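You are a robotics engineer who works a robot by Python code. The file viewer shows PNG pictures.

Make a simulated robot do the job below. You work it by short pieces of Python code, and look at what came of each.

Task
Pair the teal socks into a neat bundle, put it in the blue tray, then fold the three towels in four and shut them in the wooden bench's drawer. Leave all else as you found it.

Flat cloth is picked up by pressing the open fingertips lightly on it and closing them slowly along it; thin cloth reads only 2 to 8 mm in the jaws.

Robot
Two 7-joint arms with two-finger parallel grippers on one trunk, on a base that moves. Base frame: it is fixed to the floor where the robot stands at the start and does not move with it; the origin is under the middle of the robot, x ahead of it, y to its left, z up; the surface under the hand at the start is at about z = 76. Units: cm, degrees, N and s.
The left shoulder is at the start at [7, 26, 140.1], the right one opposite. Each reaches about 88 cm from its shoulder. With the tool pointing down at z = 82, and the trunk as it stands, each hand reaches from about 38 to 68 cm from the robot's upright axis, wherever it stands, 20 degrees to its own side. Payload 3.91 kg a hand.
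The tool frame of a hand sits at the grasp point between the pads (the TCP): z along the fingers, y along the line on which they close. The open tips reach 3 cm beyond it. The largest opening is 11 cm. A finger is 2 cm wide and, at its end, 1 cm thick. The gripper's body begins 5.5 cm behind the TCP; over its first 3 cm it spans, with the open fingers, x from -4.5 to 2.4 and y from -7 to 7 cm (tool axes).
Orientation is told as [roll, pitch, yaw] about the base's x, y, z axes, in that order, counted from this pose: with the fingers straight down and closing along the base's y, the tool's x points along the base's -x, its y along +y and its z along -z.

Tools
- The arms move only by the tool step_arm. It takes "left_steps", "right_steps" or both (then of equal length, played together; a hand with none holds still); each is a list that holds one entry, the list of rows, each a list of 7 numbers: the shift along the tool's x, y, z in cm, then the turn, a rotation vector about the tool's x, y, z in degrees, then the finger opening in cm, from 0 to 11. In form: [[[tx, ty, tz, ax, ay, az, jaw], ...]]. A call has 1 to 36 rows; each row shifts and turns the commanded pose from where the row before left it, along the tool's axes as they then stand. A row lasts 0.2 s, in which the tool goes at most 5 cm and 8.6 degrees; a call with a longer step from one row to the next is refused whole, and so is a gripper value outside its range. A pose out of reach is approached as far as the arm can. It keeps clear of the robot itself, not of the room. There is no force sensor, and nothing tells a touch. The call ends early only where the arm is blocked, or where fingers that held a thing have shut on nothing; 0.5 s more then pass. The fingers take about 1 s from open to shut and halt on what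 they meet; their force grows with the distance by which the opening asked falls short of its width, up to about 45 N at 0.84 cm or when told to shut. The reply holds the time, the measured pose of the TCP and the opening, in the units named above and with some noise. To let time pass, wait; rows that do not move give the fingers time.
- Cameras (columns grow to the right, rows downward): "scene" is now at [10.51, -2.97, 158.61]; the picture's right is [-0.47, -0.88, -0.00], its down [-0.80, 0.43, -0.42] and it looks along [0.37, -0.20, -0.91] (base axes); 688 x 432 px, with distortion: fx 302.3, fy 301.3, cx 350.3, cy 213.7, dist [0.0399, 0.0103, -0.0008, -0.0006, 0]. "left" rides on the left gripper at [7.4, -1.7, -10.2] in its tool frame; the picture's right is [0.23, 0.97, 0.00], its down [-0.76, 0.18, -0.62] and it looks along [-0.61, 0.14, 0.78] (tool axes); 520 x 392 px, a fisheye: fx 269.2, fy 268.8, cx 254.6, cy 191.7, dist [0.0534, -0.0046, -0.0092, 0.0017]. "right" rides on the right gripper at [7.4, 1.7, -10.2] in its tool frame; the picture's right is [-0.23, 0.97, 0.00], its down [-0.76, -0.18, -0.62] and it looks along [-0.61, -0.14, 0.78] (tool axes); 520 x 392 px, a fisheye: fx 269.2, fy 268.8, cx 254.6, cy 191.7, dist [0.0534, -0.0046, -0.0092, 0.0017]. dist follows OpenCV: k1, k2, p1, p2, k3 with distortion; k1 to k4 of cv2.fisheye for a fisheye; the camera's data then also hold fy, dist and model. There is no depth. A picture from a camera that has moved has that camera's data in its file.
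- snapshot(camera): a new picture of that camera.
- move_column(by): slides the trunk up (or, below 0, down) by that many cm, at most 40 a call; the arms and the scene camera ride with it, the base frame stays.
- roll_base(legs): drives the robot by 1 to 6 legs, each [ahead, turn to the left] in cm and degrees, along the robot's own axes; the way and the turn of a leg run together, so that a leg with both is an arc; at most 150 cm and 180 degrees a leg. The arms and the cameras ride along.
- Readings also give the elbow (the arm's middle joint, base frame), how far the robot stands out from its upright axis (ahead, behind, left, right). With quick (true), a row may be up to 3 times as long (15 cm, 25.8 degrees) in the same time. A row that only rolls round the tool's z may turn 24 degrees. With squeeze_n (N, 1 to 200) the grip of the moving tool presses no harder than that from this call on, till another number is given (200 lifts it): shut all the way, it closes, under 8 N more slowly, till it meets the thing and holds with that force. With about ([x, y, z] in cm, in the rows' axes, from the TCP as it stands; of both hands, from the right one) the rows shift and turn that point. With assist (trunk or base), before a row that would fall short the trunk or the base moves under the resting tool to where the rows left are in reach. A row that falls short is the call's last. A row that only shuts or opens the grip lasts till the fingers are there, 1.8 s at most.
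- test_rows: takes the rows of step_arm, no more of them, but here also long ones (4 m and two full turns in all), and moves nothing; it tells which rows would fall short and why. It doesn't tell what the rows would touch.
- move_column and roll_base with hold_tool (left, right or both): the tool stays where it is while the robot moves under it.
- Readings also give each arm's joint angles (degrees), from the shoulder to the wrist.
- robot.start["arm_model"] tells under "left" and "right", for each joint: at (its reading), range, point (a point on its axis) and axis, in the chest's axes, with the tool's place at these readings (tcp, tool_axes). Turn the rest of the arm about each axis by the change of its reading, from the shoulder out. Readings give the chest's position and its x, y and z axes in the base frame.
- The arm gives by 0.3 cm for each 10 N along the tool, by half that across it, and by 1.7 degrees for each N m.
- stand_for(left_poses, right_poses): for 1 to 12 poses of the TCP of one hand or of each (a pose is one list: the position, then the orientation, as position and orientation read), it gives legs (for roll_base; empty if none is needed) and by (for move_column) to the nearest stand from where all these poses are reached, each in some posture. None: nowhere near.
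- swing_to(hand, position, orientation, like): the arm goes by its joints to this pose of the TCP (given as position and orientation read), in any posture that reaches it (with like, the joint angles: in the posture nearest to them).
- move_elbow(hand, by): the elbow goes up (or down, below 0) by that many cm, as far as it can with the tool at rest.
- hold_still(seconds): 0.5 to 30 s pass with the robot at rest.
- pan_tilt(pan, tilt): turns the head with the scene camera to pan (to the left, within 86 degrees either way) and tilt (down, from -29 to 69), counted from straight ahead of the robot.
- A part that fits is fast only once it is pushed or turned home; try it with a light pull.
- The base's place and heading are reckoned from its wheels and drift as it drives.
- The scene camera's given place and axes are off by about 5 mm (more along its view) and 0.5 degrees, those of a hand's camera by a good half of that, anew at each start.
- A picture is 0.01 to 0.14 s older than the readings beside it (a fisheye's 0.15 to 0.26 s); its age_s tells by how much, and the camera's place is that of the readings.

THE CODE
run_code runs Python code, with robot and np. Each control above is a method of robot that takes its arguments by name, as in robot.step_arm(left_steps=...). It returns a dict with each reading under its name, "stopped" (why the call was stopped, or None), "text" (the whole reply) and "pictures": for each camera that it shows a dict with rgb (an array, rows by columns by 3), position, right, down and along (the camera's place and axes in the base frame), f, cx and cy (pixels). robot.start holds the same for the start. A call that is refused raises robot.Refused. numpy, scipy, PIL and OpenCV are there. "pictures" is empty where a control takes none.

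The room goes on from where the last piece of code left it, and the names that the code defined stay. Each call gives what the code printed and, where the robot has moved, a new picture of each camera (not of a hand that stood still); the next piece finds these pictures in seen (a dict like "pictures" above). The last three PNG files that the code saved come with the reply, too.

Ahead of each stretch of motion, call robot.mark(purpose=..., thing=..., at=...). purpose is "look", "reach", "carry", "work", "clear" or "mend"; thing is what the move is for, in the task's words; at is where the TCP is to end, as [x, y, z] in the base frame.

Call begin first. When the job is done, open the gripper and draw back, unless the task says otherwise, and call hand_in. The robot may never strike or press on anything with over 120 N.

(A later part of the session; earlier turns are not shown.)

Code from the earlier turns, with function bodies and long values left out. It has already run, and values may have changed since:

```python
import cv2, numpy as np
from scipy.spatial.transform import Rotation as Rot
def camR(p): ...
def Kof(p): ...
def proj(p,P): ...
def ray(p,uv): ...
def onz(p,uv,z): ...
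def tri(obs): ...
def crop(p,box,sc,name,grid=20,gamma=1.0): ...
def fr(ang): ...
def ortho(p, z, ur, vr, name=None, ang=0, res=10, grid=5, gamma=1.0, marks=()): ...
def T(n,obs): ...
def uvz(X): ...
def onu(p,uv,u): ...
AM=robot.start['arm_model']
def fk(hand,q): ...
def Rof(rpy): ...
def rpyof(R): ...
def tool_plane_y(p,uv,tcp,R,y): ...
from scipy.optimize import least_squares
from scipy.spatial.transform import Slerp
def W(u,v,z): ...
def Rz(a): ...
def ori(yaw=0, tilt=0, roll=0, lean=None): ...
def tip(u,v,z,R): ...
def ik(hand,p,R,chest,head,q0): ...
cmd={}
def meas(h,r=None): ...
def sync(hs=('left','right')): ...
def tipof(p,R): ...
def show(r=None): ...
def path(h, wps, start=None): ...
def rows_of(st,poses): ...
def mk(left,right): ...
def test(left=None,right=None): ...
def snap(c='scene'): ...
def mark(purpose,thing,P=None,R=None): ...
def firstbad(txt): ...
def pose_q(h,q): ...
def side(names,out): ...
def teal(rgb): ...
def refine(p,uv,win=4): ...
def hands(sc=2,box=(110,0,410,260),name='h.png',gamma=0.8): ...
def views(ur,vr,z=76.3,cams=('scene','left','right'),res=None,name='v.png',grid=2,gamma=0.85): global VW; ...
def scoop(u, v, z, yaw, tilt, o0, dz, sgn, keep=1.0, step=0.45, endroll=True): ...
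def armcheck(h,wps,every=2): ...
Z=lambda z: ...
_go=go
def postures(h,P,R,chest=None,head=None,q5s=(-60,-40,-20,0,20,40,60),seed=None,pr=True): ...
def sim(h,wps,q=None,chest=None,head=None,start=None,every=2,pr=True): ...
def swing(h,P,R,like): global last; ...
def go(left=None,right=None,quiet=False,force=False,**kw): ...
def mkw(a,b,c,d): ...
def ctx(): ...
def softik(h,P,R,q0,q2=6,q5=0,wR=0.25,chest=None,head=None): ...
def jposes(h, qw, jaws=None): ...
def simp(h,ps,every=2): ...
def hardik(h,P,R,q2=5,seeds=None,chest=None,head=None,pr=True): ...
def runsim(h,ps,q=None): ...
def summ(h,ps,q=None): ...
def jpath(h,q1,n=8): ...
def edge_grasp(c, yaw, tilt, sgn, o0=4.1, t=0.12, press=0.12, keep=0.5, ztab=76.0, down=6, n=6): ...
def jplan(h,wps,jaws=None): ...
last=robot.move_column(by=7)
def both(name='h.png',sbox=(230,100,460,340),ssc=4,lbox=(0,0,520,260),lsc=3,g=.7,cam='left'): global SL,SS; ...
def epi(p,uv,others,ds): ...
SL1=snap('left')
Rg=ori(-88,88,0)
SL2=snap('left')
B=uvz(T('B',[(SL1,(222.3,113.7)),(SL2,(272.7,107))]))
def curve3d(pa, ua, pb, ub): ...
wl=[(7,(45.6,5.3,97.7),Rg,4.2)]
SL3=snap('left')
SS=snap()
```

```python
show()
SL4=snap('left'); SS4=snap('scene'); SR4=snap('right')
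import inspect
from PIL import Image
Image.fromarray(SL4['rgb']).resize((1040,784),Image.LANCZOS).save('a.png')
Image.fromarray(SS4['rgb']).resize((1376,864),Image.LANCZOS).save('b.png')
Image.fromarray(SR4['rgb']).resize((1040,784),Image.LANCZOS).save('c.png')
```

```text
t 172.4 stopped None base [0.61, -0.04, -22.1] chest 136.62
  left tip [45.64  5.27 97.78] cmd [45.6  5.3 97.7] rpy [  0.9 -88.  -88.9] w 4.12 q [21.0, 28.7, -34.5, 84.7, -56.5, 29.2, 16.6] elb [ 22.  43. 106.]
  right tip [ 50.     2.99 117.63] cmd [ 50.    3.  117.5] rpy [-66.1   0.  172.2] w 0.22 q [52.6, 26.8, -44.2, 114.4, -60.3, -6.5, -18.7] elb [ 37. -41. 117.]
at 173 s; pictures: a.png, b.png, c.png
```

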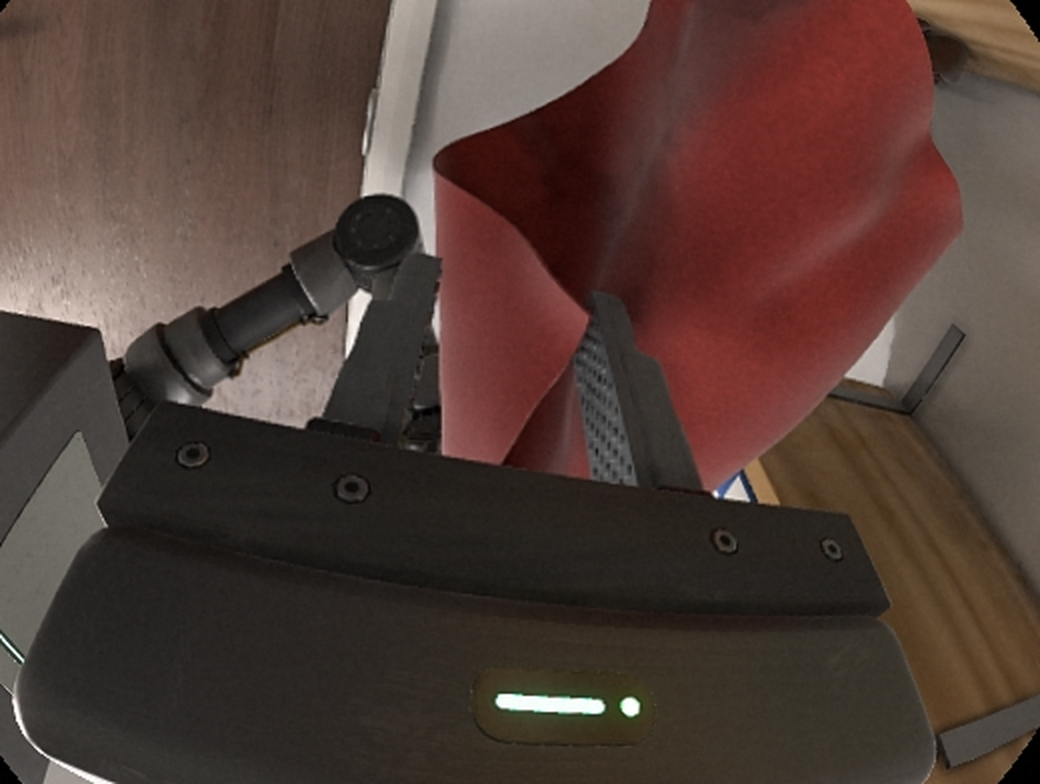

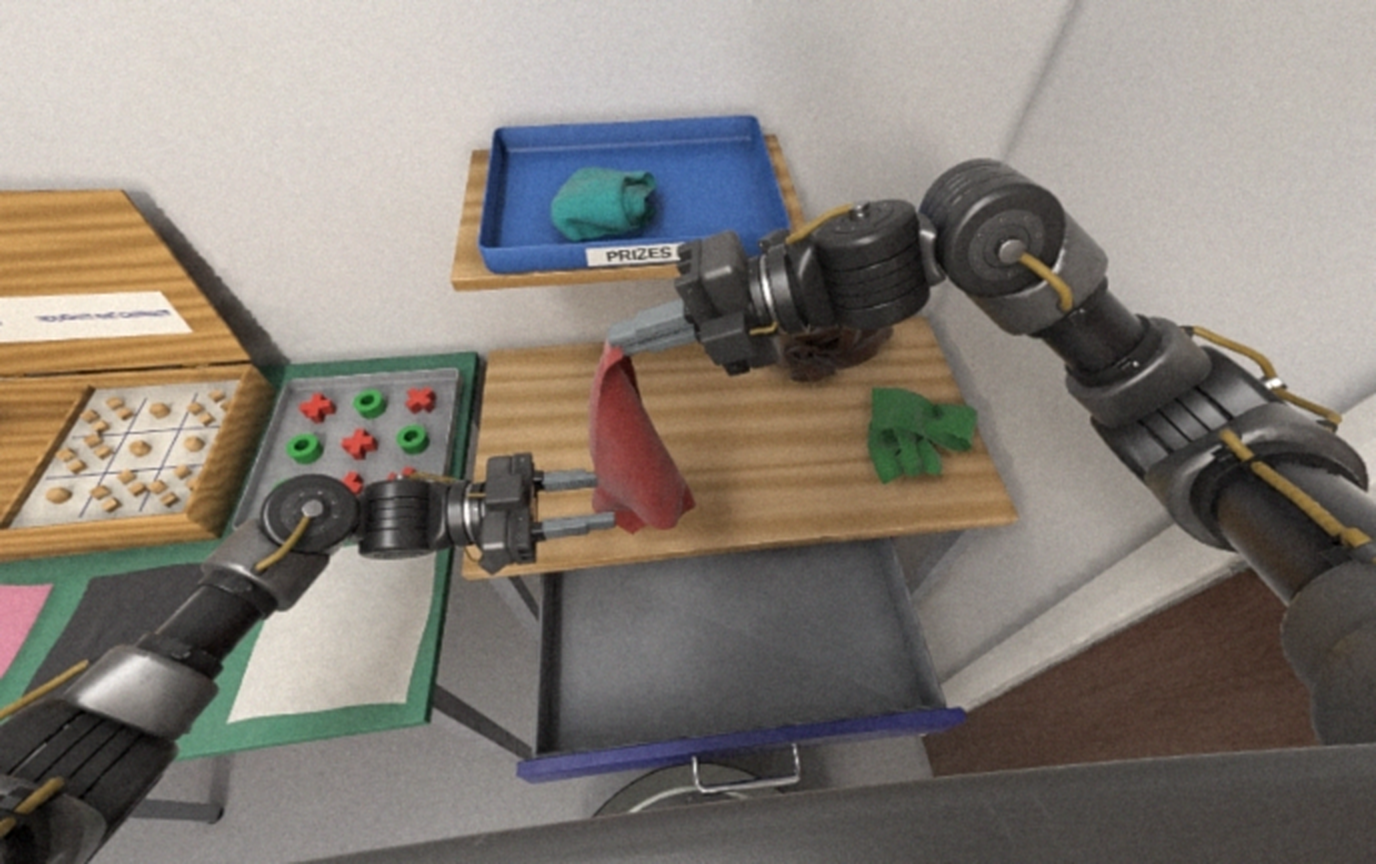

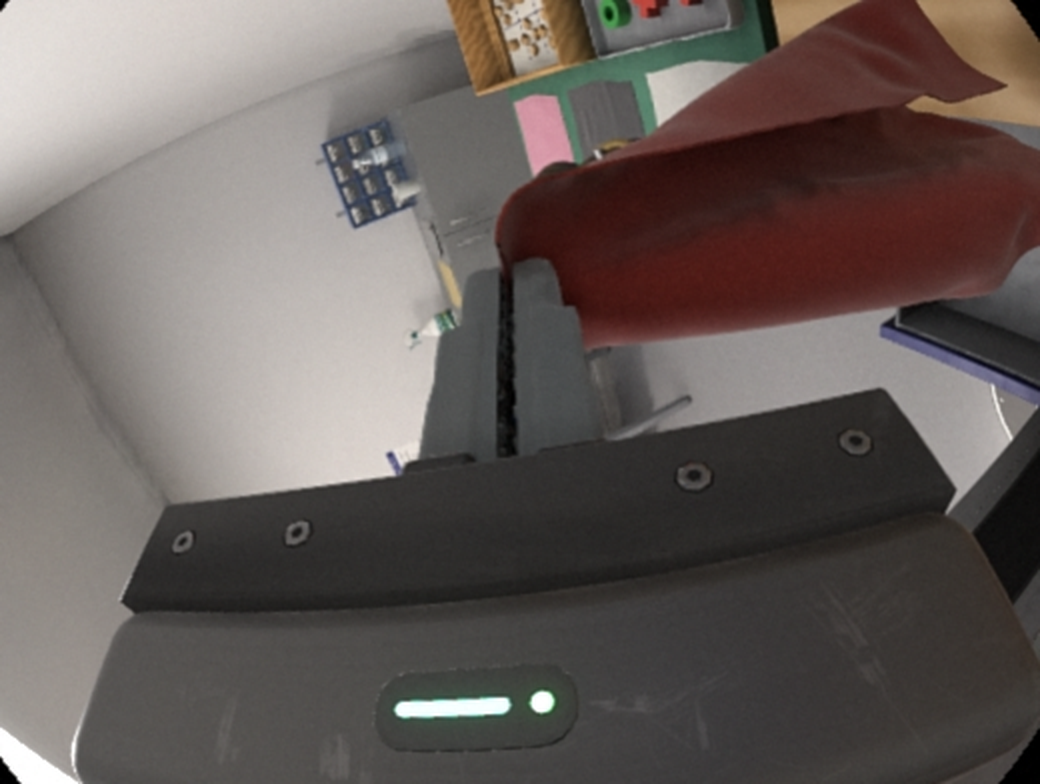

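```python
crop(SL4,(200,60,360,250),6,'a.png',grid=10,gamma=0.7)
crop(SS4,(255,195,355,280),11,'b.png',grid=10,gamma=0.7)
# project fingertips
Rl=last['left']['R'] if isinstance(last.get('left'),dict) and 'R' in last['left'] else None
print(type(last), list(last.keys()))
print(cmd)
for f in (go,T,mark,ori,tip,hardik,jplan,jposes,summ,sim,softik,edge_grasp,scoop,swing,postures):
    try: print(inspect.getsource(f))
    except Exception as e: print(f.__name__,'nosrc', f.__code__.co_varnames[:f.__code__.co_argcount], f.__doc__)
```

```text
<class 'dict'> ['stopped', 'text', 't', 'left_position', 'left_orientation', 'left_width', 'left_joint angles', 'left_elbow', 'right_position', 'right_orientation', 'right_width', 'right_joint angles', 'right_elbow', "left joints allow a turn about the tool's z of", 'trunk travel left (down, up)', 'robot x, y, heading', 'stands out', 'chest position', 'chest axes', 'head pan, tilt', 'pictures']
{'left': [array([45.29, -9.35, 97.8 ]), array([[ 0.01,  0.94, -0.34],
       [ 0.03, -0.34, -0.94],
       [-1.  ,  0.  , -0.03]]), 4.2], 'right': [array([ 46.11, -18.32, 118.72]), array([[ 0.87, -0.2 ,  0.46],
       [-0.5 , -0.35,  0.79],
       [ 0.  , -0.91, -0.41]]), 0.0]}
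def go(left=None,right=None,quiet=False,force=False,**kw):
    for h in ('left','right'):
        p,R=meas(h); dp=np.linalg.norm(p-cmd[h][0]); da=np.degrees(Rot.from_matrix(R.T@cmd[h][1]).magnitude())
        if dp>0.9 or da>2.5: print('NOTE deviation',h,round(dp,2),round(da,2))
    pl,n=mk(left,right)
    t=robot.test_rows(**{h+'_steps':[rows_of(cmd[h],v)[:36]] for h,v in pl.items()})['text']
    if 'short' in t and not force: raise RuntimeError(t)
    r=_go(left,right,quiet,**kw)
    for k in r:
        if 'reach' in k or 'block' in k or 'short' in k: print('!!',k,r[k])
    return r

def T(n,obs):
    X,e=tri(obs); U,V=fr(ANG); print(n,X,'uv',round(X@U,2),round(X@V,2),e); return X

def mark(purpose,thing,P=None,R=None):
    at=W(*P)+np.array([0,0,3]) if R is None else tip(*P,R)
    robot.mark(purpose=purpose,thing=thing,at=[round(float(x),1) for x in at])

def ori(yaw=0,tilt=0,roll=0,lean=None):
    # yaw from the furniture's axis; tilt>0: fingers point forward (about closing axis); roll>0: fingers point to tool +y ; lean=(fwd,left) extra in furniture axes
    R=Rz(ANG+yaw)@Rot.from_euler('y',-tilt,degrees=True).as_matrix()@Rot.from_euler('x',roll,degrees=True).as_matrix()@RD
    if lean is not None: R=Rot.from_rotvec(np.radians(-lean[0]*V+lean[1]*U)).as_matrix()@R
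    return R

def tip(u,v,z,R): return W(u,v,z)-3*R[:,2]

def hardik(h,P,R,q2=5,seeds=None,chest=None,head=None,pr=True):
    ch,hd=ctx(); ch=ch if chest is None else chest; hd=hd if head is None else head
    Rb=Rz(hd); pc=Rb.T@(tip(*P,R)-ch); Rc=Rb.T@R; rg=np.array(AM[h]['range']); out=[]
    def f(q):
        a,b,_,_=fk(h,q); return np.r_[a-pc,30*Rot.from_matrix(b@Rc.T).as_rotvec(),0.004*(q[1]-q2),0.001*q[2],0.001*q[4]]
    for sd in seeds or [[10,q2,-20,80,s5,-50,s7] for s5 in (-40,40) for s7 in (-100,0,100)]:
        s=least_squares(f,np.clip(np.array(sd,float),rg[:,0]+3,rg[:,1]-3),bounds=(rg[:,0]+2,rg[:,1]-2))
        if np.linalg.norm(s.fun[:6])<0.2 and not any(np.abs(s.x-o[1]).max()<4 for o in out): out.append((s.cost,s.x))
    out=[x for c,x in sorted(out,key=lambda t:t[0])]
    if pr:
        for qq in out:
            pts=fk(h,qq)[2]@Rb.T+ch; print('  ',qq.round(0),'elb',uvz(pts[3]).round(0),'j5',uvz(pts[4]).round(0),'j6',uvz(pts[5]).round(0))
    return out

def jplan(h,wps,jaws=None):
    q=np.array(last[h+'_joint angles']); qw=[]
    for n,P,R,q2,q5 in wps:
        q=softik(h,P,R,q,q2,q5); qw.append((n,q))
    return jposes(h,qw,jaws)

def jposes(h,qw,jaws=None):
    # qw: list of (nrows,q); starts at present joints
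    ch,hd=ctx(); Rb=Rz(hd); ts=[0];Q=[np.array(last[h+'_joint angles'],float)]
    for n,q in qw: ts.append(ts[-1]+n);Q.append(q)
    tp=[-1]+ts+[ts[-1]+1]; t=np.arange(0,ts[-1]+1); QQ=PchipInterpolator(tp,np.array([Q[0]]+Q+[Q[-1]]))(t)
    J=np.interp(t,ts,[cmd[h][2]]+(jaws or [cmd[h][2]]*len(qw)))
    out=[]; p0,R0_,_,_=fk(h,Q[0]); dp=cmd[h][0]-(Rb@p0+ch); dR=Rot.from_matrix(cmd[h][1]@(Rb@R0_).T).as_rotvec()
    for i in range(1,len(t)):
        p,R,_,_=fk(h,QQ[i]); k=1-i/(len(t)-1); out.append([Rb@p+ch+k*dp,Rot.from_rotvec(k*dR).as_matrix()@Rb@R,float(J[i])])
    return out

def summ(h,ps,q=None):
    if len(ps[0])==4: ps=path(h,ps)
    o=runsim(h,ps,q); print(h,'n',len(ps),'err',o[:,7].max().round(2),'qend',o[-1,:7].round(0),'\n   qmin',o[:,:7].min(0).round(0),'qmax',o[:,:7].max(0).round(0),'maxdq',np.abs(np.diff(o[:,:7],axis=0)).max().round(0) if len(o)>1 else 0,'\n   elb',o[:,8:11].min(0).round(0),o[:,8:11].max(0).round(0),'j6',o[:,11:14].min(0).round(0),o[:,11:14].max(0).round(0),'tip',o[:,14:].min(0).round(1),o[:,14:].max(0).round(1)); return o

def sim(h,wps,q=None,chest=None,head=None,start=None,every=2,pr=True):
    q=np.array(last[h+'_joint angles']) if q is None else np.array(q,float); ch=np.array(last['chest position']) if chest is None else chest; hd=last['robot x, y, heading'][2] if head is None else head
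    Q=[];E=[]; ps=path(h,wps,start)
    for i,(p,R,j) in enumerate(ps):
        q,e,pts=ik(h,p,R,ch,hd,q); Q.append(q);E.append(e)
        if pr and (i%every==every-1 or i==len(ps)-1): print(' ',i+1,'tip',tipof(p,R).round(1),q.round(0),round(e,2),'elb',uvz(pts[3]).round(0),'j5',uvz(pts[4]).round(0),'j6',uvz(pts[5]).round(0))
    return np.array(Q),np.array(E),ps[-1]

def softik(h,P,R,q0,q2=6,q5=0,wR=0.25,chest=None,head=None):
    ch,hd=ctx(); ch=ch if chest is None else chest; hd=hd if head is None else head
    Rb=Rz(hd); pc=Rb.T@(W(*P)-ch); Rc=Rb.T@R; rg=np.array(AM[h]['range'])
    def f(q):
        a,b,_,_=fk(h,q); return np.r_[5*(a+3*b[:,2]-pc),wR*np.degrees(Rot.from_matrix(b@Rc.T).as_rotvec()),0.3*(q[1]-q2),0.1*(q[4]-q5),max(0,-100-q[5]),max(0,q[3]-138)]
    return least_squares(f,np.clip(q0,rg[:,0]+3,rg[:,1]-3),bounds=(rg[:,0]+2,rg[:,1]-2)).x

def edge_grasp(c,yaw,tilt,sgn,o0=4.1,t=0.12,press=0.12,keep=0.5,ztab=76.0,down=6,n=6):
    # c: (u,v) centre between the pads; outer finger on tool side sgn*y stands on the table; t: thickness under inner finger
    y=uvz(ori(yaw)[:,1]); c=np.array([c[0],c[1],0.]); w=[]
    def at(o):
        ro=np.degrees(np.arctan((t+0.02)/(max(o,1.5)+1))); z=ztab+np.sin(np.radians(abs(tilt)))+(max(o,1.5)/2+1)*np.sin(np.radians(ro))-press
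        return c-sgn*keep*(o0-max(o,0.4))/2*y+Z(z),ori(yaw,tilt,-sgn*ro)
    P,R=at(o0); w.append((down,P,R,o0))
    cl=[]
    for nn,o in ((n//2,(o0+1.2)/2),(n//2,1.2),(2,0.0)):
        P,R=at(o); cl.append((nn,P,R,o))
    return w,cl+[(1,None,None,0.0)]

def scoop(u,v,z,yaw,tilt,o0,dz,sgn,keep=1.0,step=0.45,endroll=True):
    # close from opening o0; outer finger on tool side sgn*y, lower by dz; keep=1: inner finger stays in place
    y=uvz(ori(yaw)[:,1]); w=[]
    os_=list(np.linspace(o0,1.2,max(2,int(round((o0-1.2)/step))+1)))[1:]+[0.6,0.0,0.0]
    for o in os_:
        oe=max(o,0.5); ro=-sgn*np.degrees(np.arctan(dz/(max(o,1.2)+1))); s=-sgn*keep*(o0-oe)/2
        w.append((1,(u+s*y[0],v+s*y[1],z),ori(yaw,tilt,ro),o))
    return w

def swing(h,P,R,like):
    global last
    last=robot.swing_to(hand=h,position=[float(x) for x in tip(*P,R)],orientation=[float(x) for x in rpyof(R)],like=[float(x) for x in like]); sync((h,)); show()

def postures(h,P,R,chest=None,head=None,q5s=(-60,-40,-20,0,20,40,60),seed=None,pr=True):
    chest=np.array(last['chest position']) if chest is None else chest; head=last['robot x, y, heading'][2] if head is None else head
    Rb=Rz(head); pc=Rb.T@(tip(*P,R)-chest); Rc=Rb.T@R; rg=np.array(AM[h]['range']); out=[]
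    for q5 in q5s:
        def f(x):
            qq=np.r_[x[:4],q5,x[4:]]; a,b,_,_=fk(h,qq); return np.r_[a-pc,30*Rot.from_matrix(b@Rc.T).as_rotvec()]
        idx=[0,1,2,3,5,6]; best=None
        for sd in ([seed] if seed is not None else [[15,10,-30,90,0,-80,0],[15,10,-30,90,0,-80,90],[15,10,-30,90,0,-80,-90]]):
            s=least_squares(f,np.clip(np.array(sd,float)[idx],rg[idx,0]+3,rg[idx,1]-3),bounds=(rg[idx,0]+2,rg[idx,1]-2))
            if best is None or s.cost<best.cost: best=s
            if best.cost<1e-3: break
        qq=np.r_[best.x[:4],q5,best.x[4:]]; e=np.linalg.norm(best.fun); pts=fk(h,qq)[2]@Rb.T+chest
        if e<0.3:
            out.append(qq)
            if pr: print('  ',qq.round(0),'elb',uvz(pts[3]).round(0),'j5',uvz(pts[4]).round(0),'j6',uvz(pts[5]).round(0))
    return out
at 173 s; pictures: a.png, b.png
```

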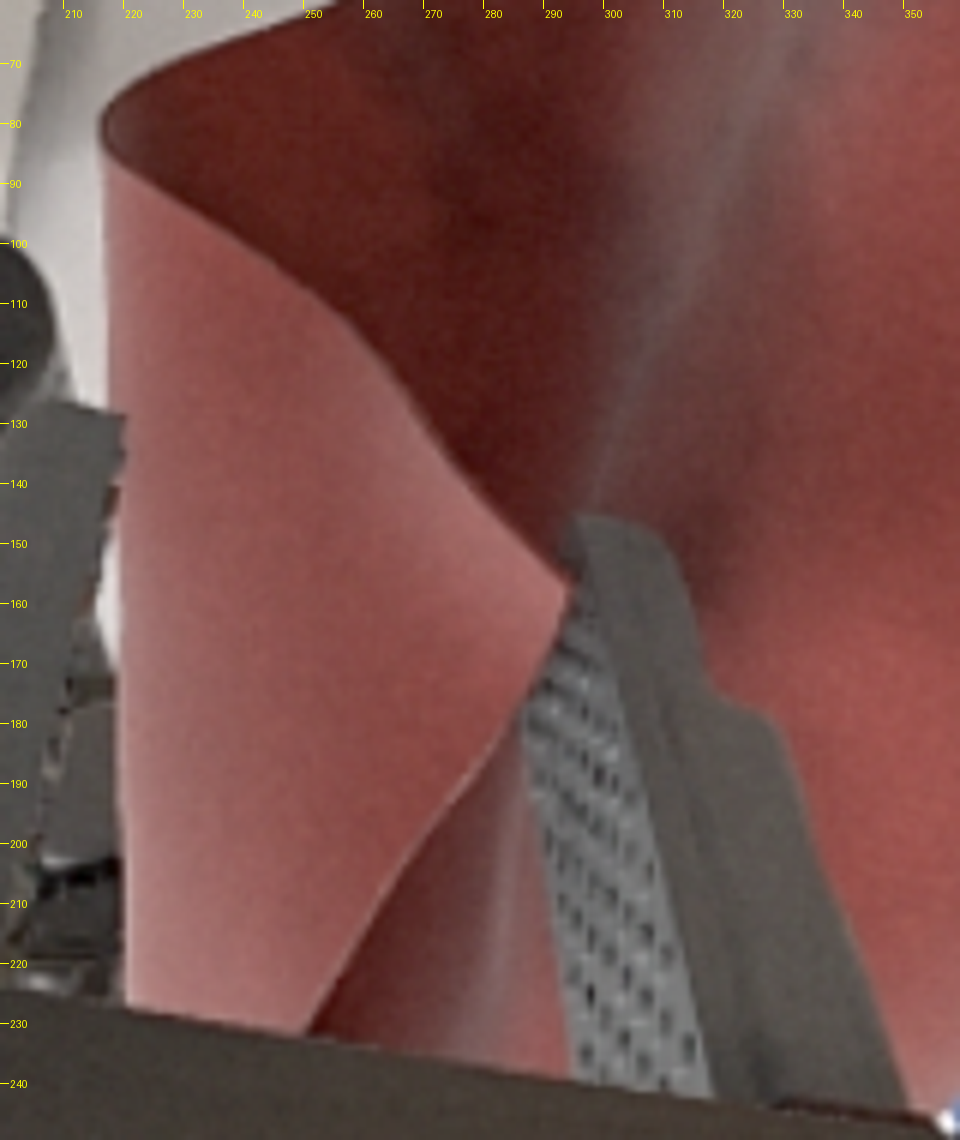

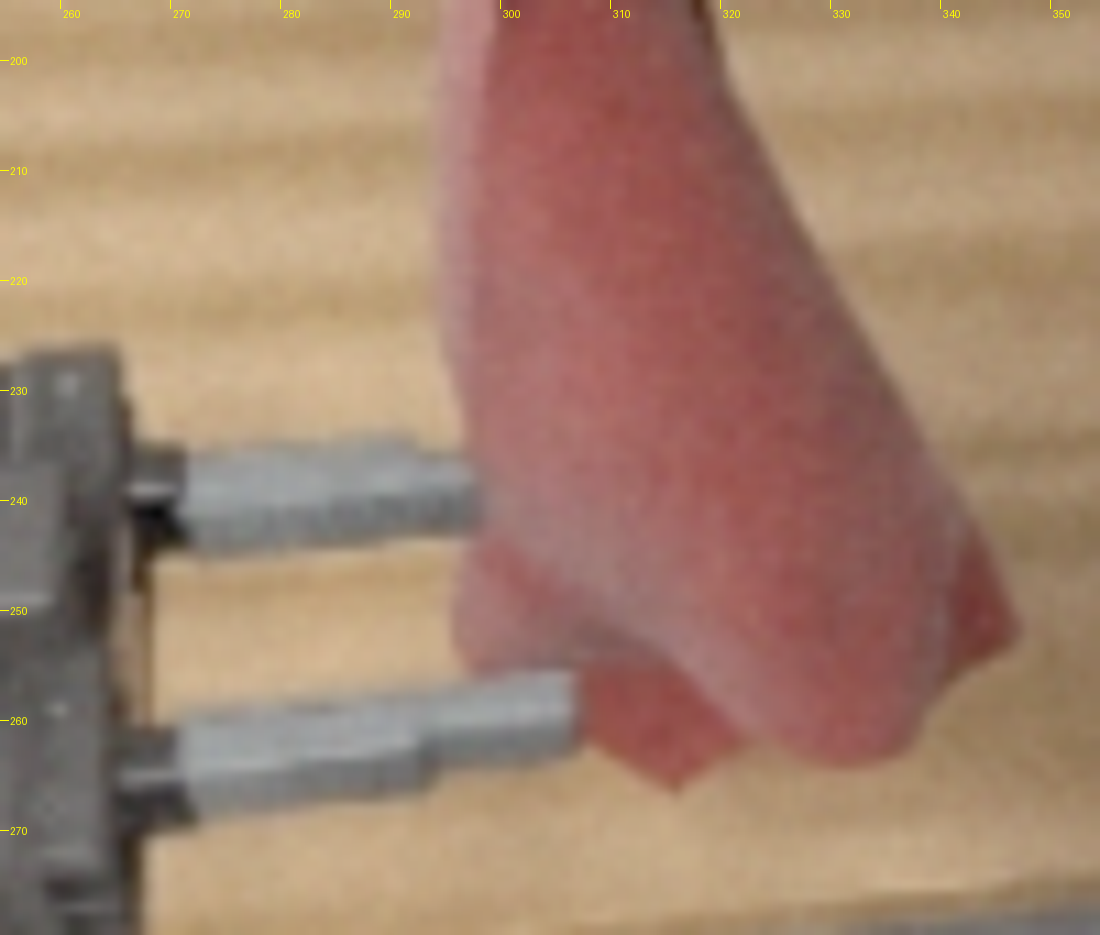

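```python
p,R=meas('left')
def toolpt(X): return R.T@(X-p)
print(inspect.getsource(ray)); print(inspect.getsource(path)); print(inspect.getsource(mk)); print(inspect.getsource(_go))
for px in [(294,157),(270,132),(257,112),(240,100),(217,82),(280,185),(262,210),(250,232),(295,146),(286,180)]:
    for u in (46,47,47.5):
        X=onu(SL4,px,u); print(px,u,uvz(X).round(2),toolpt(X).round(2), 'scene',np.round(proj(SS4,X),1))
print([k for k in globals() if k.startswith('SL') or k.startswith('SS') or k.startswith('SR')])
```

```text
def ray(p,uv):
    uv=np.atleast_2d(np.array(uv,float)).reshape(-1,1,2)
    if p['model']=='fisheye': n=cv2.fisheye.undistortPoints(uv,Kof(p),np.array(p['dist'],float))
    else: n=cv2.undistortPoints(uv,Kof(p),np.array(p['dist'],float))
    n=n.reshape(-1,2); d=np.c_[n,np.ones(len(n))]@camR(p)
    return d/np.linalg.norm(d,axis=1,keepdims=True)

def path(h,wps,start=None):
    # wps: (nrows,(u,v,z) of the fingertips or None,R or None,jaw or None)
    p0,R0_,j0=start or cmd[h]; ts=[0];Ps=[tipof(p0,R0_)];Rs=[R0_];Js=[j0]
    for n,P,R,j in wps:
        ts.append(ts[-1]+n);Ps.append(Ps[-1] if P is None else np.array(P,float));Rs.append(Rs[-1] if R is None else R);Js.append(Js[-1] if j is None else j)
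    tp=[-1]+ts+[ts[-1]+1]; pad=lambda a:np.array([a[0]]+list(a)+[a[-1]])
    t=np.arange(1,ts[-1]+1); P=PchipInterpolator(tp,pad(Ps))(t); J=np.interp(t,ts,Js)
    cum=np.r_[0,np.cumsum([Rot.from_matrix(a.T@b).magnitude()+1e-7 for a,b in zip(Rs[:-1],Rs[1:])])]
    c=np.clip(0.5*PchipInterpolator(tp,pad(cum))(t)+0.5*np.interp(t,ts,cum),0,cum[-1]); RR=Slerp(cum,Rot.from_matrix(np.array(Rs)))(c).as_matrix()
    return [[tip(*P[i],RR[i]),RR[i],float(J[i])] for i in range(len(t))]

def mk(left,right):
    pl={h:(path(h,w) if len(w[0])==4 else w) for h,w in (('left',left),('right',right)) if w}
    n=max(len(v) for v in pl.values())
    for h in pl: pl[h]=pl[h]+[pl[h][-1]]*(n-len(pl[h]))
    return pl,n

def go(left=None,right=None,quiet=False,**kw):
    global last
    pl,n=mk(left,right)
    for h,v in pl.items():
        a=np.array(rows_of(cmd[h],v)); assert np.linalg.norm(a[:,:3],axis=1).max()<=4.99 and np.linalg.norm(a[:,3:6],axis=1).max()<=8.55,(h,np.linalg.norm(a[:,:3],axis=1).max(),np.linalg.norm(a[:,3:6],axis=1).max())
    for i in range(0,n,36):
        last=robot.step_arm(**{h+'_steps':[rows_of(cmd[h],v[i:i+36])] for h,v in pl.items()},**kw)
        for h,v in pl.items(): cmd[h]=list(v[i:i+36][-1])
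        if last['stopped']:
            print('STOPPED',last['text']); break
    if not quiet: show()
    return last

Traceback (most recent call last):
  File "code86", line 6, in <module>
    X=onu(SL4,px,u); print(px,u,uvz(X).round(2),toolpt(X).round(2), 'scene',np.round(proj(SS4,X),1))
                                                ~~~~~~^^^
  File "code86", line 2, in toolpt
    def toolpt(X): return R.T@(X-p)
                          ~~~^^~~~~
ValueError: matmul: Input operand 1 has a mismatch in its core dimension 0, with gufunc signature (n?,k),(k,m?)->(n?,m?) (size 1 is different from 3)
at 173 s; pictures: none, as the robot has not moved
```

```python
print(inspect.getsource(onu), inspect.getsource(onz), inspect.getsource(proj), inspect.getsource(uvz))
for px in [(294,157),(270,132),(257,112),(240,100),(217,82),(280,185),(262,210),(250,232),(295,146),(286,180)]:
    for u in (46,47,47.5):
        X=np.ravel(onu(SL4,px,u)); print(px,u,uvz(X).round(2),toolpt(X).round(2), 'scene',np.round(proj(SS4,X),1))
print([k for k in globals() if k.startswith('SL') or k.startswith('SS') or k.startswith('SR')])
```

```text
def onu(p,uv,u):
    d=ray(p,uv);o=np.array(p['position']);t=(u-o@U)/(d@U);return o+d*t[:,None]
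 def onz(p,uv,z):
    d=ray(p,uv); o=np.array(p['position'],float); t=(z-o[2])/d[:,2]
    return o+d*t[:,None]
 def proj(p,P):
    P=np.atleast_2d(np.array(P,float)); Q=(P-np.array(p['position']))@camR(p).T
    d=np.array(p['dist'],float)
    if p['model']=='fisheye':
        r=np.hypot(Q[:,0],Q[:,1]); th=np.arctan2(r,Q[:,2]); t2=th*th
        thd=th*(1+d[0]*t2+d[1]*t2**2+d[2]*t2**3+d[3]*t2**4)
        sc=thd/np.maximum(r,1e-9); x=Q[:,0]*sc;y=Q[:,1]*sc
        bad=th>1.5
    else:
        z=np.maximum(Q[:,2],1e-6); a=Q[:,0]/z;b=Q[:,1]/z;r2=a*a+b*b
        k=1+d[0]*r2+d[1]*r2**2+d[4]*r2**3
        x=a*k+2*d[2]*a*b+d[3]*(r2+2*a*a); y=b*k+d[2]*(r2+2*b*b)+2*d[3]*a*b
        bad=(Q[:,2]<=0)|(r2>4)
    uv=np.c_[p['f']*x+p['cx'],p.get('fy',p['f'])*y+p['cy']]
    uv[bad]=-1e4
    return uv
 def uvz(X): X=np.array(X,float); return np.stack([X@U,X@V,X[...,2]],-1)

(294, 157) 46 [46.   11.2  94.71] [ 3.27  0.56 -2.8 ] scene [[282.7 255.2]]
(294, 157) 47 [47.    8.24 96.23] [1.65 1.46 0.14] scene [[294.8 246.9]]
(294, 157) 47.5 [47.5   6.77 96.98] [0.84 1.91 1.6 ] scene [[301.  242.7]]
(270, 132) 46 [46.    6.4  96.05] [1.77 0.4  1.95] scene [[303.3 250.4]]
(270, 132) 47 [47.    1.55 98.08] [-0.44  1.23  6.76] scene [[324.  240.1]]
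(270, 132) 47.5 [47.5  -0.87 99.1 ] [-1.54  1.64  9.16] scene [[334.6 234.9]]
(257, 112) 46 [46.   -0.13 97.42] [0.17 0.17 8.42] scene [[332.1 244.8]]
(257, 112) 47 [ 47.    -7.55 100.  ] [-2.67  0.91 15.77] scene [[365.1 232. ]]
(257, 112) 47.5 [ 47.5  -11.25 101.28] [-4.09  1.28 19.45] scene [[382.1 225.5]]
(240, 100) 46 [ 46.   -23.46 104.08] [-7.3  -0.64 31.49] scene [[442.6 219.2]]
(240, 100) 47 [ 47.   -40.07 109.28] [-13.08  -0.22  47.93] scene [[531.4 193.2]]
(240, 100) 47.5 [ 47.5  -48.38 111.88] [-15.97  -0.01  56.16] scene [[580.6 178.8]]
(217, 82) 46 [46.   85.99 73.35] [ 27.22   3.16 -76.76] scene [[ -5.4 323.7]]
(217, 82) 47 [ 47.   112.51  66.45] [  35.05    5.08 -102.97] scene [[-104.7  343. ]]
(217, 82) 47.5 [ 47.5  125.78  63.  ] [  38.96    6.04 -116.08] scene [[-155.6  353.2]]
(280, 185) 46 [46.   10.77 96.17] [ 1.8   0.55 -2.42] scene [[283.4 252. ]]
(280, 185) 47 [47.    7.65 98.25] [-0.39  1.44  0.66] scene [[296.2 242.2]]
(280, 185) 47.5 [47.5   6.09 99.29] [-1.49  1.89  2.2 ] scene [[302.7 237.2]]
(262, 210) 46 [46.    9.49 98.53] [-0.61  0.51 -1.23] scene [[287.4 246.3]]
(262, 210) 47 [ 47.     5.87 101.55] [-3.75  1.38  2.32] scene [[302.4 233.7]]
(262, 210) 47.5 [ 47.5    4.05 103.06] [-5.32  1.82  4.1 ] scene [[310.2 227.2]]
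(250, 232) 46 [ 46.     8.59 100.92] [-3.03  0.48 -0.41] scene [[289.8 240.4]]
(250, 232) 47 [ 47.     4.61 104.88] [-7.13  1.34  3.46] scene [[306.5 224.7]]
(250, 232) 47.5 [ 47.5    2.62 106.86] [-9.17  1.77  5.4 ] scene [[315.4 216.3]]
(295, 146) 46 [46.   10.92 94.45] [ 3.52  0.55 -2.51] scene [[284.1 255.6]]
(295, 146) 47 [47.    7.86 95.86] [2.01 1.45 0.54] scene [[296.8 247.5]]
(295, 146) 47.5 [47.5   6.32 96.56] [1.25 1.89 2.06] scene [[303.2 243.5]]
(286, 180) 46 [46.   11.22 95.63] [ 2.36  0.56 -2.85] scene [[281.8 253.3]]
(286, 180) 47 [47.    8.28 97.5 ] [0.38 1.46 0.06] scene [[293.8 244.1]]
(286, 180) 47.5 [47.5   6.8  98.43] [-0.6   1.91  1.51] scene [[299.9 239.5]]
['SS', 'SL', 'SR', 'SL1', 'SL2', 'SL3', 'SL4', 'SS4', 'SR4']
at 173 s; pictures: none, as the robot has not moved
```

```python
Rg=cmd['left'][1]
mark('reach','red towel, second corner',(46.7,4.7,97.6),Rg)
go(left=[(5,(46.7,4.7,97.6),Rg,1.2),(2,None,None,0.0),(1,None,None,0.0)])
SL5=snap('left'); SS5=snap('scene')
crop(SL5,(170,40,380,250),5,'a.png',grid=20,gamma=0.7)
crop(SS5,(255,160,355,280),8,'b.png',grid=10,gamma=0.7)
```

```text
t 175.0 stopped None base [0.61, -0.04, -22.1] chest 136.62
  left tip [46.72  4.72 97.63] cmd [46.7  4.7 97.6] rpy [ -0.2 -88.1 -87.8] w 0.2 q [22.9, 27.6, -35.6, 81.9, -56.8, 29.7, 15.9] elb [ 23.  42. 106.]
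  right tip [ 50.     3.   117.63] cmd [ 50.    3.  117.5] rpy [-66.    0.  172.2] w 0.22 q [52.6, 26.8, -44.2, 114.4, -60.3, -6.5, -18.7] elb [ 37. -41. 117.]
at 175 s; pictures: scene, left, a.png, b.png
```

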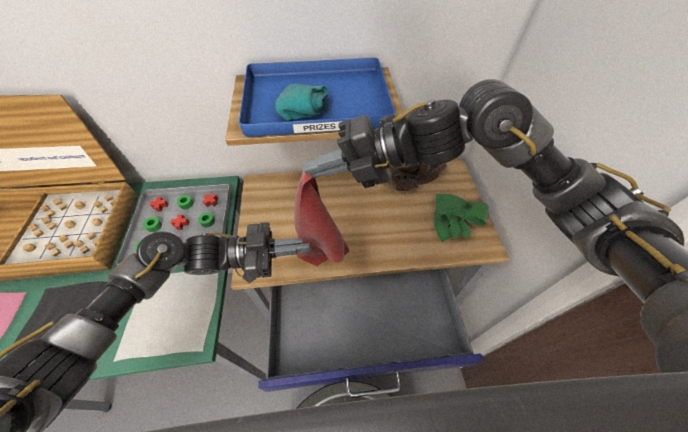

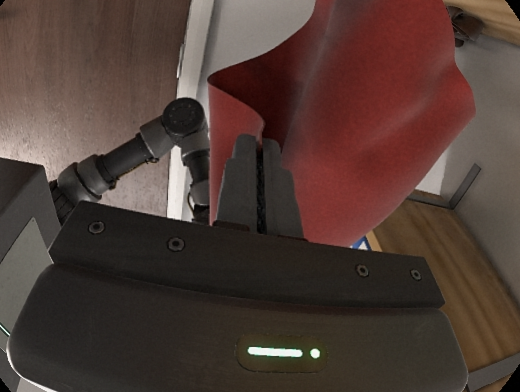

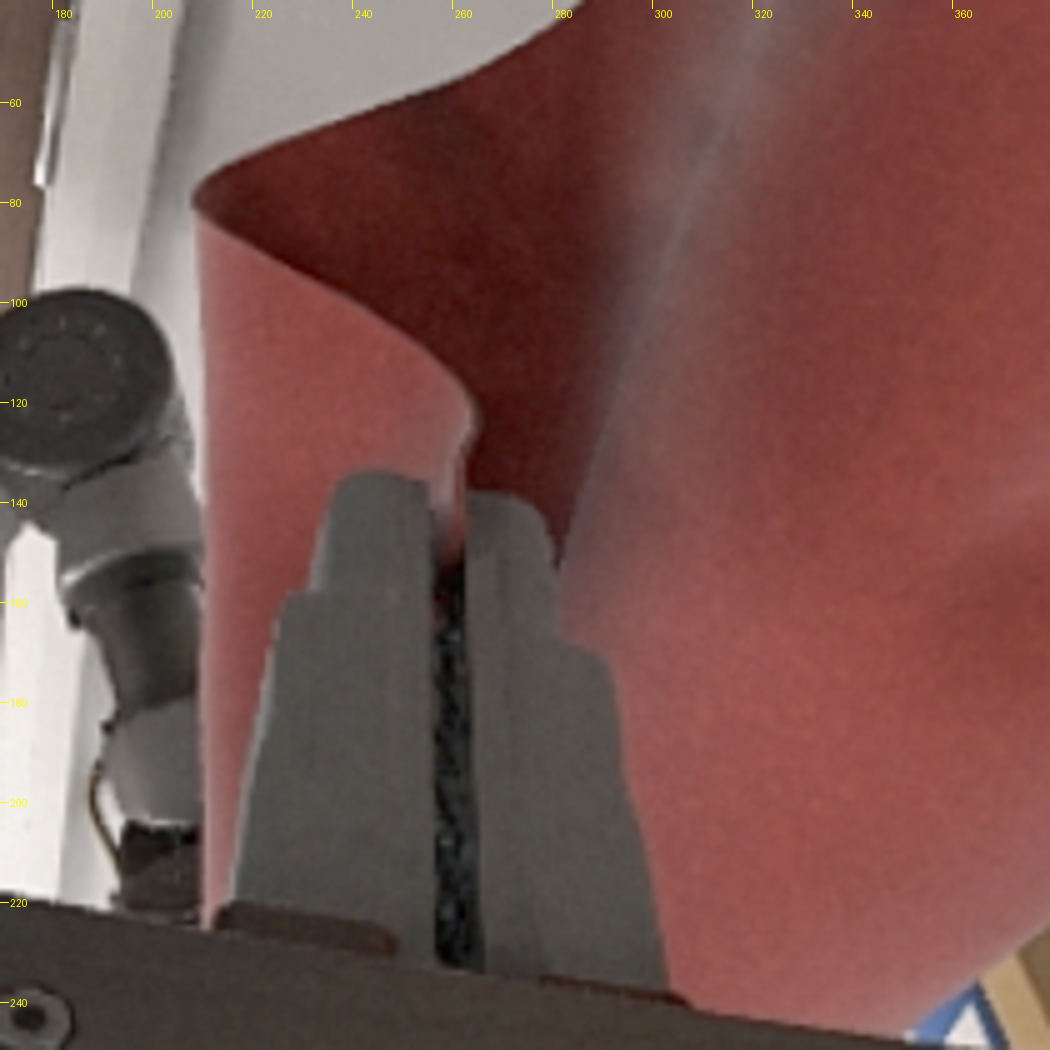

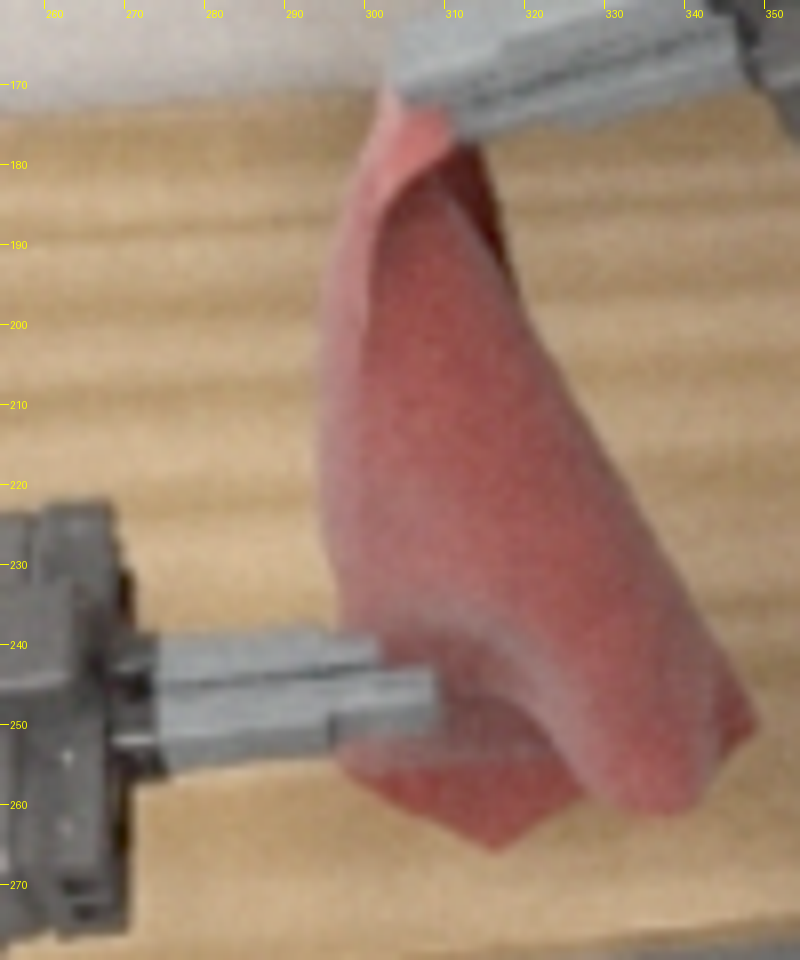

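```python
for h in ('left','right'): print(h,np.array(AM[h]['range']).round(0).tolist())
for nm,(u,z,pi) in dict(hang=(44,103,50),low=(45,97,50),far=(74,78.5,55),apex=(62,89,50),end=(49,77.5,55)).items():
    print(nm)
    hardik('left',(u,12,z),ori(-90,0,pi),q2=20,seeds=[[10,20,-20,100,s5,-30,s7] for s5 in (-50,40) for s7 in (-90,0,90)])
    hardik('right',(u,-12,z),ori(90,0,-pi),q2=20,seeds=[[10,20,-20,100,s5,-30,s7] for s5 in (-50,40) for s7 in (-90,0,90)])
```

```text
left [[-66.0, 170.0], [-23.0, 147.0], [-147.0, 147.0], [2.0, 144.0], [-84.0, 84.0], [-115.0, 115.0], [-172.0, 172.0]]
right [[-66.0, 170.0], [-23.0, 147.0], [-147.0, 147.0], [2.0, 144.0], [-84.0, 84.0], [-115.0, 115.0], [-172.0, 172.0]]
hang
   [  17.   19.  -46.  139.  -44. -107.    1.] elb [ 20.  36. 102.] j5 [ 29.  19. 116.] j6 [ 27.  12. 117.]
   [  17.   19.  -46.  139.  -44. -107.    1.] elb [ 20. -37. 102.] j5 [ 29. -19. 116.] j6 [ 27. -12. 117.]
low
   [  22.   23.  -54.  129.  -64. -101.   31.] elb [ 23.  38. 104.] j5 [ 32.  19. 113.] j6 [ 28.  12. 111.]
   [  -6.   -8.  -42.  129.   82.  -52. -148.] elb [ 6. 18. 99.] j5 [ 22.   7. 112.] j6 [ 28.  12. 111.]
   [  23.   23.  -55.  129.  -64. -101.   31.] elb [ 23. -38. 104.] j5 [ 32. -19. 113.] j6 [ 28. -12. 111.]
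   [  -6.   -8.  -42.  128.   82.  -52. -148.] elb [  6. -19.  99.] j5 [ 22.  -7. 112.] j6 [ 28. -12. 111.]
far
   [ 38.  -1. -59.  30.  16. -21. -38.] elb [ 32.  22. 108.] j5 [49. 14. 94.] j6 [56. 12. 91.]
   [ 38.  -2. -59.  29.  16. -21. -38.] elb [ 32. -22. 108.] j5 [ 49. -14.  94.] j6 [ 56. -12.  91.]
apex
   [ 22.  15. -55.  91.  31. -60. -62.] elb [ 23.  33. 103.] j5 [ 38.  15. 101.] j6 [ 45.  12. 103.]
   [ 22.  14. -56.  91.  31. -60. -62.] elb [ 23. -33. 103.] j5 [ 38. -15. 101.] j6 [ 45. -12. 103.]
end
   [ -1.   9. -50.  85.  42. -30. -75.] elb [ 9. 30. 99.] j5 [23. 13. 91.] j6 [31. 12. 90.]
   [ -1.   9. -50.  85.  42. -30. -75.] elb [  9. -30.  99.] j5 [ 23. -13.  91.] j6 [ 31. -12.  90.]
at 175 s; pictures: none, as the robot has not moved
```

```python
def HL(p,y=0): return ori(-90-y,0,p)   # left hand pitched forward p, turned inward y
def HR(p,y=0): return ori(90+y,0,-p)
for u,z in ((44,100),(45,98)):
  for pi in (30,45,60,75):
    for y in (0,20,35):
        print(u,z,pi,y,end=' ')
        r=hardik('left',(u,11.5,z),HL(pi,y),q2=25,seeds=[[20,25,-50,120,-50,-80,10]])
        if not r: print()
```

```text
44 100 30 0    [  19.   17.  -51.  132.    6. -112.  -42.] elb [ 21.  35. 102.] j5 [ 30.  17. 114.] j6 [ 33.  12. 119.]
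44 100 30 20    [  13.   17.  -46.  134.   26. -106.  -84.] elb [ 18.  35. 101.] j5 [ 29.  18. 113.] j6 [ 34.  15. 119.]
44 100 30 35    [ 69.  30. -87. 134. -82. -46.  61.] elb [ 40.  42. 124.] j5 [ 38.  19. 126.] j6 [ 35.  18. 119.]
44 100 45 0    [  19.   22.  -52.  135.  -34. -104.   -2.] elb [ 21.  38. 103.] j5 [ 30.  19. 114.] j6 [ 28.  11. 116.]
44 100 45 20    [  3.  22. -38. 137.  -3. -84. -60.] elb [ 12.  38. 101.] j5 [ 26.  22. 111.] j6 [ 29.  17. 116.]
44 100 45 35    [ 28.  32. -42. 137. -82. -61.  22.] elb [ 25.  44. 108.] j5 [ 34.  26. 120.] j6 [ 31.  20. 116.]
44 100 60 0    [  30.   24.  -69.  132.  -65. -112.   43.] elb [ 26.  39. 106.] j5 [ 30.  17. 114.] j6 [ 25.  11. 111.]
44 100 60 20    [ 55.  28. -97. 136. -82. -98.  76.] elb [ 36.  41. 116.] j5 [ 31.  18. 117.] j6 [ 26.  18. 111.]
44 100 60 35    [ -7.  26. -22. 134. -28. -50. -53.] elb [  7.  42. 102.] j5 [ 25.  29. 109.] j6 [ 28.  22. 111.]
44 100 75 0 
44 100 75 20 
44 100 75 35    [-16.  24. -21. 128. -11. -26. -72.] elb [  1.  41. 102.] j5 [ 21.  29. 104.] j6 [ 27.  24. 106.]
45 98 30 0    [  17.   18.  -49.  129.    4. -107.  -42.] elb [ 20.  35. 102.] j5 [ 31.  17. 113.] j6 [ 34.  12. 117.]
45 98 30 20    [  12.   16.  -44.  130.   29. -102.  -89.] elb [ 17.  34. 101.] j5 [ 29.  17. 112.] j6 [ 35.  15. 117.]
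45 98 30 35    [ 60.  32. -79. 129. -82. -48.  51.] elb [ 37.  43. 120.] j5 [ 39.  20. 124.] j6 [ 36.  18. 117.]
45 98 45 0    [  21.   23.  -54.  131.  -39. -100.    6.] elb [ 22.  39. 104.] j5 [ 31.  19. 113.] j6 [ 29.  11. 114.]
45 98 45 20    [  3.  22. -37. 133.  -9. -80. -54.] elb [ 12.  39. 101.] j5 [ 27.  23. 110.] j6 [ 30.  17. 114.]
45 98 45 35    [ 18.  29. -33. 132. -71. -61.   0.] elb [ 20.  43. 105.] j5 [ 34.  27. 116.] j6 [ 32.  20. 114.]
45 98 60 0    [  34.   24.  -75.  127.  -68. -111.   52.] elb [ 28.  39. 107.] j5 [ 31.  16. 113.] j6 [ 26.  11. 109.]
45 98 60 20    [  63.   23. -112.  131.  -82. -100.   90.] elb [ 39.  38. 119.] j5 [ 32.  16. 115.] j6 [ 27.  18. 109.]
45 98 60 35    [ -7.  25. -22. 130. -24. -47. -58.] elb [  6.  41. 102.] j5 [ 25.  29. 108.] j6 [ 29.  22. 109.]
45 98 75 0 
45 98 75 20 
45 98 75 35    [-15.  24. -22. 123. -10. -22. -72.] elb [  1.  40. 102.] j5 [ 22.  29. 103.] j6 [ 28.  24. 104.]
at 175 s; pictures: none, as the robot has not moved
```

```python
def pair(pl,pr_,every=2):
    for i,(a,b) in enumerate(zip(pl,pr_)):
        if i%every==every-1 or i==len(pl)-1:
            A,B=tipof(a[0],a[1]),tipof(b[0],b[1]); print(i+1,A.round(1),B.round(1),'d',np.linalg.norm(A-B).round(1),'zL',uvz(a[1][:,2]).round(2),'zR',uvz(b[1][:,2]).round(2))
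def rowmax(h,ps):
    a=np.array(rows_of(cmd[h],ps)); return np.linalg.norm(a[:,:3],axis=1).max().round(2),np.linalg.norm(a[:,3:6],axis=1).max().round(2)
wl=[(8,(43.5,12.5,99),ori(-100,45,20),0),(9,(43,11,100),HL(45,25),0)]
wr=[(8,(44.5,-3,112),ori(145,0,-58),0),(9,(43,-11,100),HR(45,25),0)]
Rl0=cmd['left'][1]; Rr0=cmd['right'][1]
print(np.degrees(Rot.from_matrix(Rl0.T@HL(45,25)).magnitude()),np.degrees(Rot.from_matrix(Rr0.T@HR(45,25)).magnitude()))
mid=lambda A,B,t: Slerp([0,1],Rot.from_matrix([A,B]))(t).as_matrix()
wl=[(8,(43,10.5,98.5),mid(Rl0,HL(45,25),0.5),0),(8,(43,11,100),HL(45,25),0)]
wr=[(8,(44,-4.5,111),mid(Rr0,HR(45,25),0.5),0),(8,(43,-11,100),HR(45,25),0)]
pl,pr_=path('left',wl),path('right',wr); pair(pl,pr_); summ('left',pl); summ('right',pr_); print(rowmax('left',pl),rowmax('right',pr_)); test(wl,wr)
```

```text
89.80994067678452 60.439543121055095
2 [46.1  5.6 97.7] [ 49.1   2.2 116.9] d 19.7 zL [ 0.06 -0.99 -0.14] zR [ 0.2   0.88 -0.43]
4 [44.9  7.5 97.9] [ 47.2   0.1 115.3] d 19.0 zL [ 0.12 -0.95 -0.29] zR [ 0.29  0.83 -0.48]
6 [43.6  9.5 98.2] [ 45.2  -2.3 113.2] d 19.1 zL [ 0.19 -0.88 -0.44] zR [ 0.39  0.76 -0.52]
8 [43.  10.5 98.5] [ 44.   -4.5 111. ] d 19.6 zL [ 0.28 -0.78 -0.56] zR [ 0.47  0.68 -0.57]
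10 [43.  10.7 98.9] [ 43.6  -6.5 108.1] d 19.5 zL [ 0.38 -0.66 -0.65] zR [ 0.54  0.59 -0.61]
12 [43.  10.9 99.4] [ 43.3  -8.6 104.5] d 20.1 zL [ 0.48 -0.53 -0.7 ] zR [ 0.59  0.48 -0.65]
14 [43.  11.  99.8] [ 43.1 -10.3 101.3] d 21.3 zL [ 0.58 -0.39 -0.72] zR [ 0.63  0.37 -0.68]
16 [ 43.  11. 100.] [ 43. -11. 100.] d 22.0 zL [ 0.64 -0.3  -0.71] zR [ 0.64  0.3  -0.71]
left n 16 err 0.18 qend [  93.   16. -145.  138.  -14.  -77.   53.] 
   qmin [  17.   16. -145.   85.  -82.  -77.   16.] qmax [ 93.  42. -33. 139. -14.  26.  76.] maxdq 68.0 
   elb [ 19.  34. 106.] [ 45.  50. 136.] j6 [29. 18. 99.] [ 46.  29. 116.] tip [43.   4.9 97.6] [ 46.5  11.  100. ]
right n 16 err 0.12 qend [  90.   21. -145.  138.    5.  -77.   30.] 
   qmin [  47.   21. -145.  116.  -68.  -77.  -16.] qmax [ 90.  41. -44. 142.   5. -10.  53.] maxdq 42.0 
   elb [ 33. -48. 116.] [ 43. -38. 134.] j6 [ 29. -19. 115.] [ 46. -17. 127.] tip [ 43. -11. 100.] [ 49.8   2.8 117.3]
(np.float64(1.29), np.float64(6.53)) (np.float64(2.0), np.float64(4.4))
left_steps 16 max step 1.29 6.53
right_steps 16 max step 2.0 4.4
every row is in reach
at 175 s; pictures: scene
```

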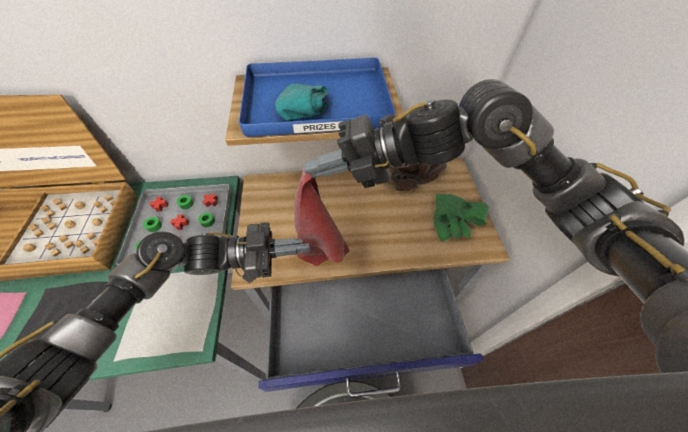

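```python
sd=[[3,24,-37,133,-15,-80,-50]]
qL=hardik('left',(43,11,100),HL(45,25),q2=25,seeds=sd)[0]
qR=hardik('right',(43,-11,100),HR(45,25),q2=25,seeds=sd)[0]
def jvia(h,q1,vias,wq=0.25):
    # vias: list of (frac,P): joint blend between the present and q1, corrected to put the tip at P
    q0=np.array(last[h+'_joint angles'],float); ch,hd=ctx(); Rb=Rz(hd); out=[]
    for fr_,P in vias:
        qb=q0+(q1-q0)*fr_; pc=Rb.T@(W(*P)-ch)
        f=lambda q:np.r_[10*(fk(h,q)[0]+3*fk(h,q)[1][:,2]-pc),wq*(q-qb)]
        out.append(least_squares(f,qb).x)
    return out
vl=jvia('left',qL,[(.25,(45,7,98)),(.5,(43.5,9.5,98.5)),(.75,(43,10.5,99.3))])
vr=jvia('right',qR,[(.25,(47,-0.5,115)),(.5,(44.5,-4.5,111)),(.75,(43.3,-8.2,105.5))])
pl=jposes('left',[(5,vl[0]),(4,vl[1]),(4,vl[2]),(5,qL)]); pr_=jposes('right',[(5,vr[0]),(4,vr[1]),(4,vr[2]),(5,qR)])
pair(pl,pr_); summ('left',pl); summ('right',pr_); print(rowmax('left',pl),rowmax('right',pr_))
```

```text
[  2.  20. -45. 138.  27. -83. -91.] elb [ 11.  37. 100.] j5 [ 23.  20. 111.] j6 [ 29.  18. 116.]
   [  2.  20. -45. 138.  28. -83. -91.] elb [ 11. -37. 100.] j5 [ 23. -20. 111.] j6 [ 29. -18. 116.]
2 [46.3  5.5 97.3] [ 49.5   2.  116.6] d 19.9 zL [ 0.08 -0.99 -0.1 ] zR [ 0.19  0.91 -0.38]
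4 [45.4  6.8 97.6] [ 47.9   0.2 115.3] d 19.1 zL [ 0.19 -0.96 -0.2 ] zR [ 0.32  0.9  -0.32]
6 [44.6  7.2 98.2] [ 46.2  -0.9 114.3] d 18.2 zL [ 0.33 -0.91 -0.27] zR [ 0.44  0.86 -0.26]
8 [43.5  8.4 98.2] [ 44.7  -2.9 112.3] d 18.1 zL [ 0.51 -0.79 -0.34] zR [ 0.57  0.77 -0.27]
10 [43.7 10.2 98.8] [ 44.5  -5.8 109.4] d 19.2 zL [ 0.66 -0.64 -0.41] zR [ 0.69  0.64 -0.34]
12 [43.2 10.2 99.3] [ 43.6  -7.4 106.6] d 19.1 zL [ 0.73 -0.49 -0.49] zR [ 0.74  0.51 -0.44]
14 [43.2 11.1 99.3] [ 43.4  -9.  104.4] d 20.7 zL [ 0.73 -0.37 -0.58] zR [ 0.73  0.41 -0.54]
16 [43.2 11.4 99.7] [ 43.4 -10.5 101.5] d 22.0 zL [ 0.68 -0.3  -0.67] zR [ 0.68  0.33 -0.65]
18 [ 43.  11. 100.] [ 43. -11. 100.] d 22.0 zL [ 0.64 -0.3  -0.71] zR [ 0.64  0.3  -0.71]
left n 18 err 0.02 qend [ 11.  28. -57. 138.  32. -82. -81.] 
   qmin [ -9.  19. -57.  84. -56. -82. -81.] qmax [ 22.  37. -27. 138.  32.  28.  14.] maxdq 24.0 
   elb [  5.  37. 100.] [ 23.  48. 106.] j6 [27. 18. 99.] [ 46.  28. 116.] tip [43.   4.9 97.3] [ 46.6  11.4 100. ]
right n 18 err 0.02 qend [ 21.  34. -72. 138.  36. -82. -71.] 
   qmin [  1.  23. -72. 115. -59. -82. -71.] qmax [ 51.  35. -30. 142.  36.  -8. -20.] maxdq 23.0 
   elb [ 11. -46. 101.] [ 36. -39. 117.] j6 [ 27. -20. 116.] [ 47. -17. 126.] tip [ 43. -11. 100.] [ 49.9   2.7 117.2]
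(np.float64(0.96), np.float64(11.57)) (np.float64(1.9), np.float64(6.31))
at 175 s; pictures: none, as the robot has not moved
```

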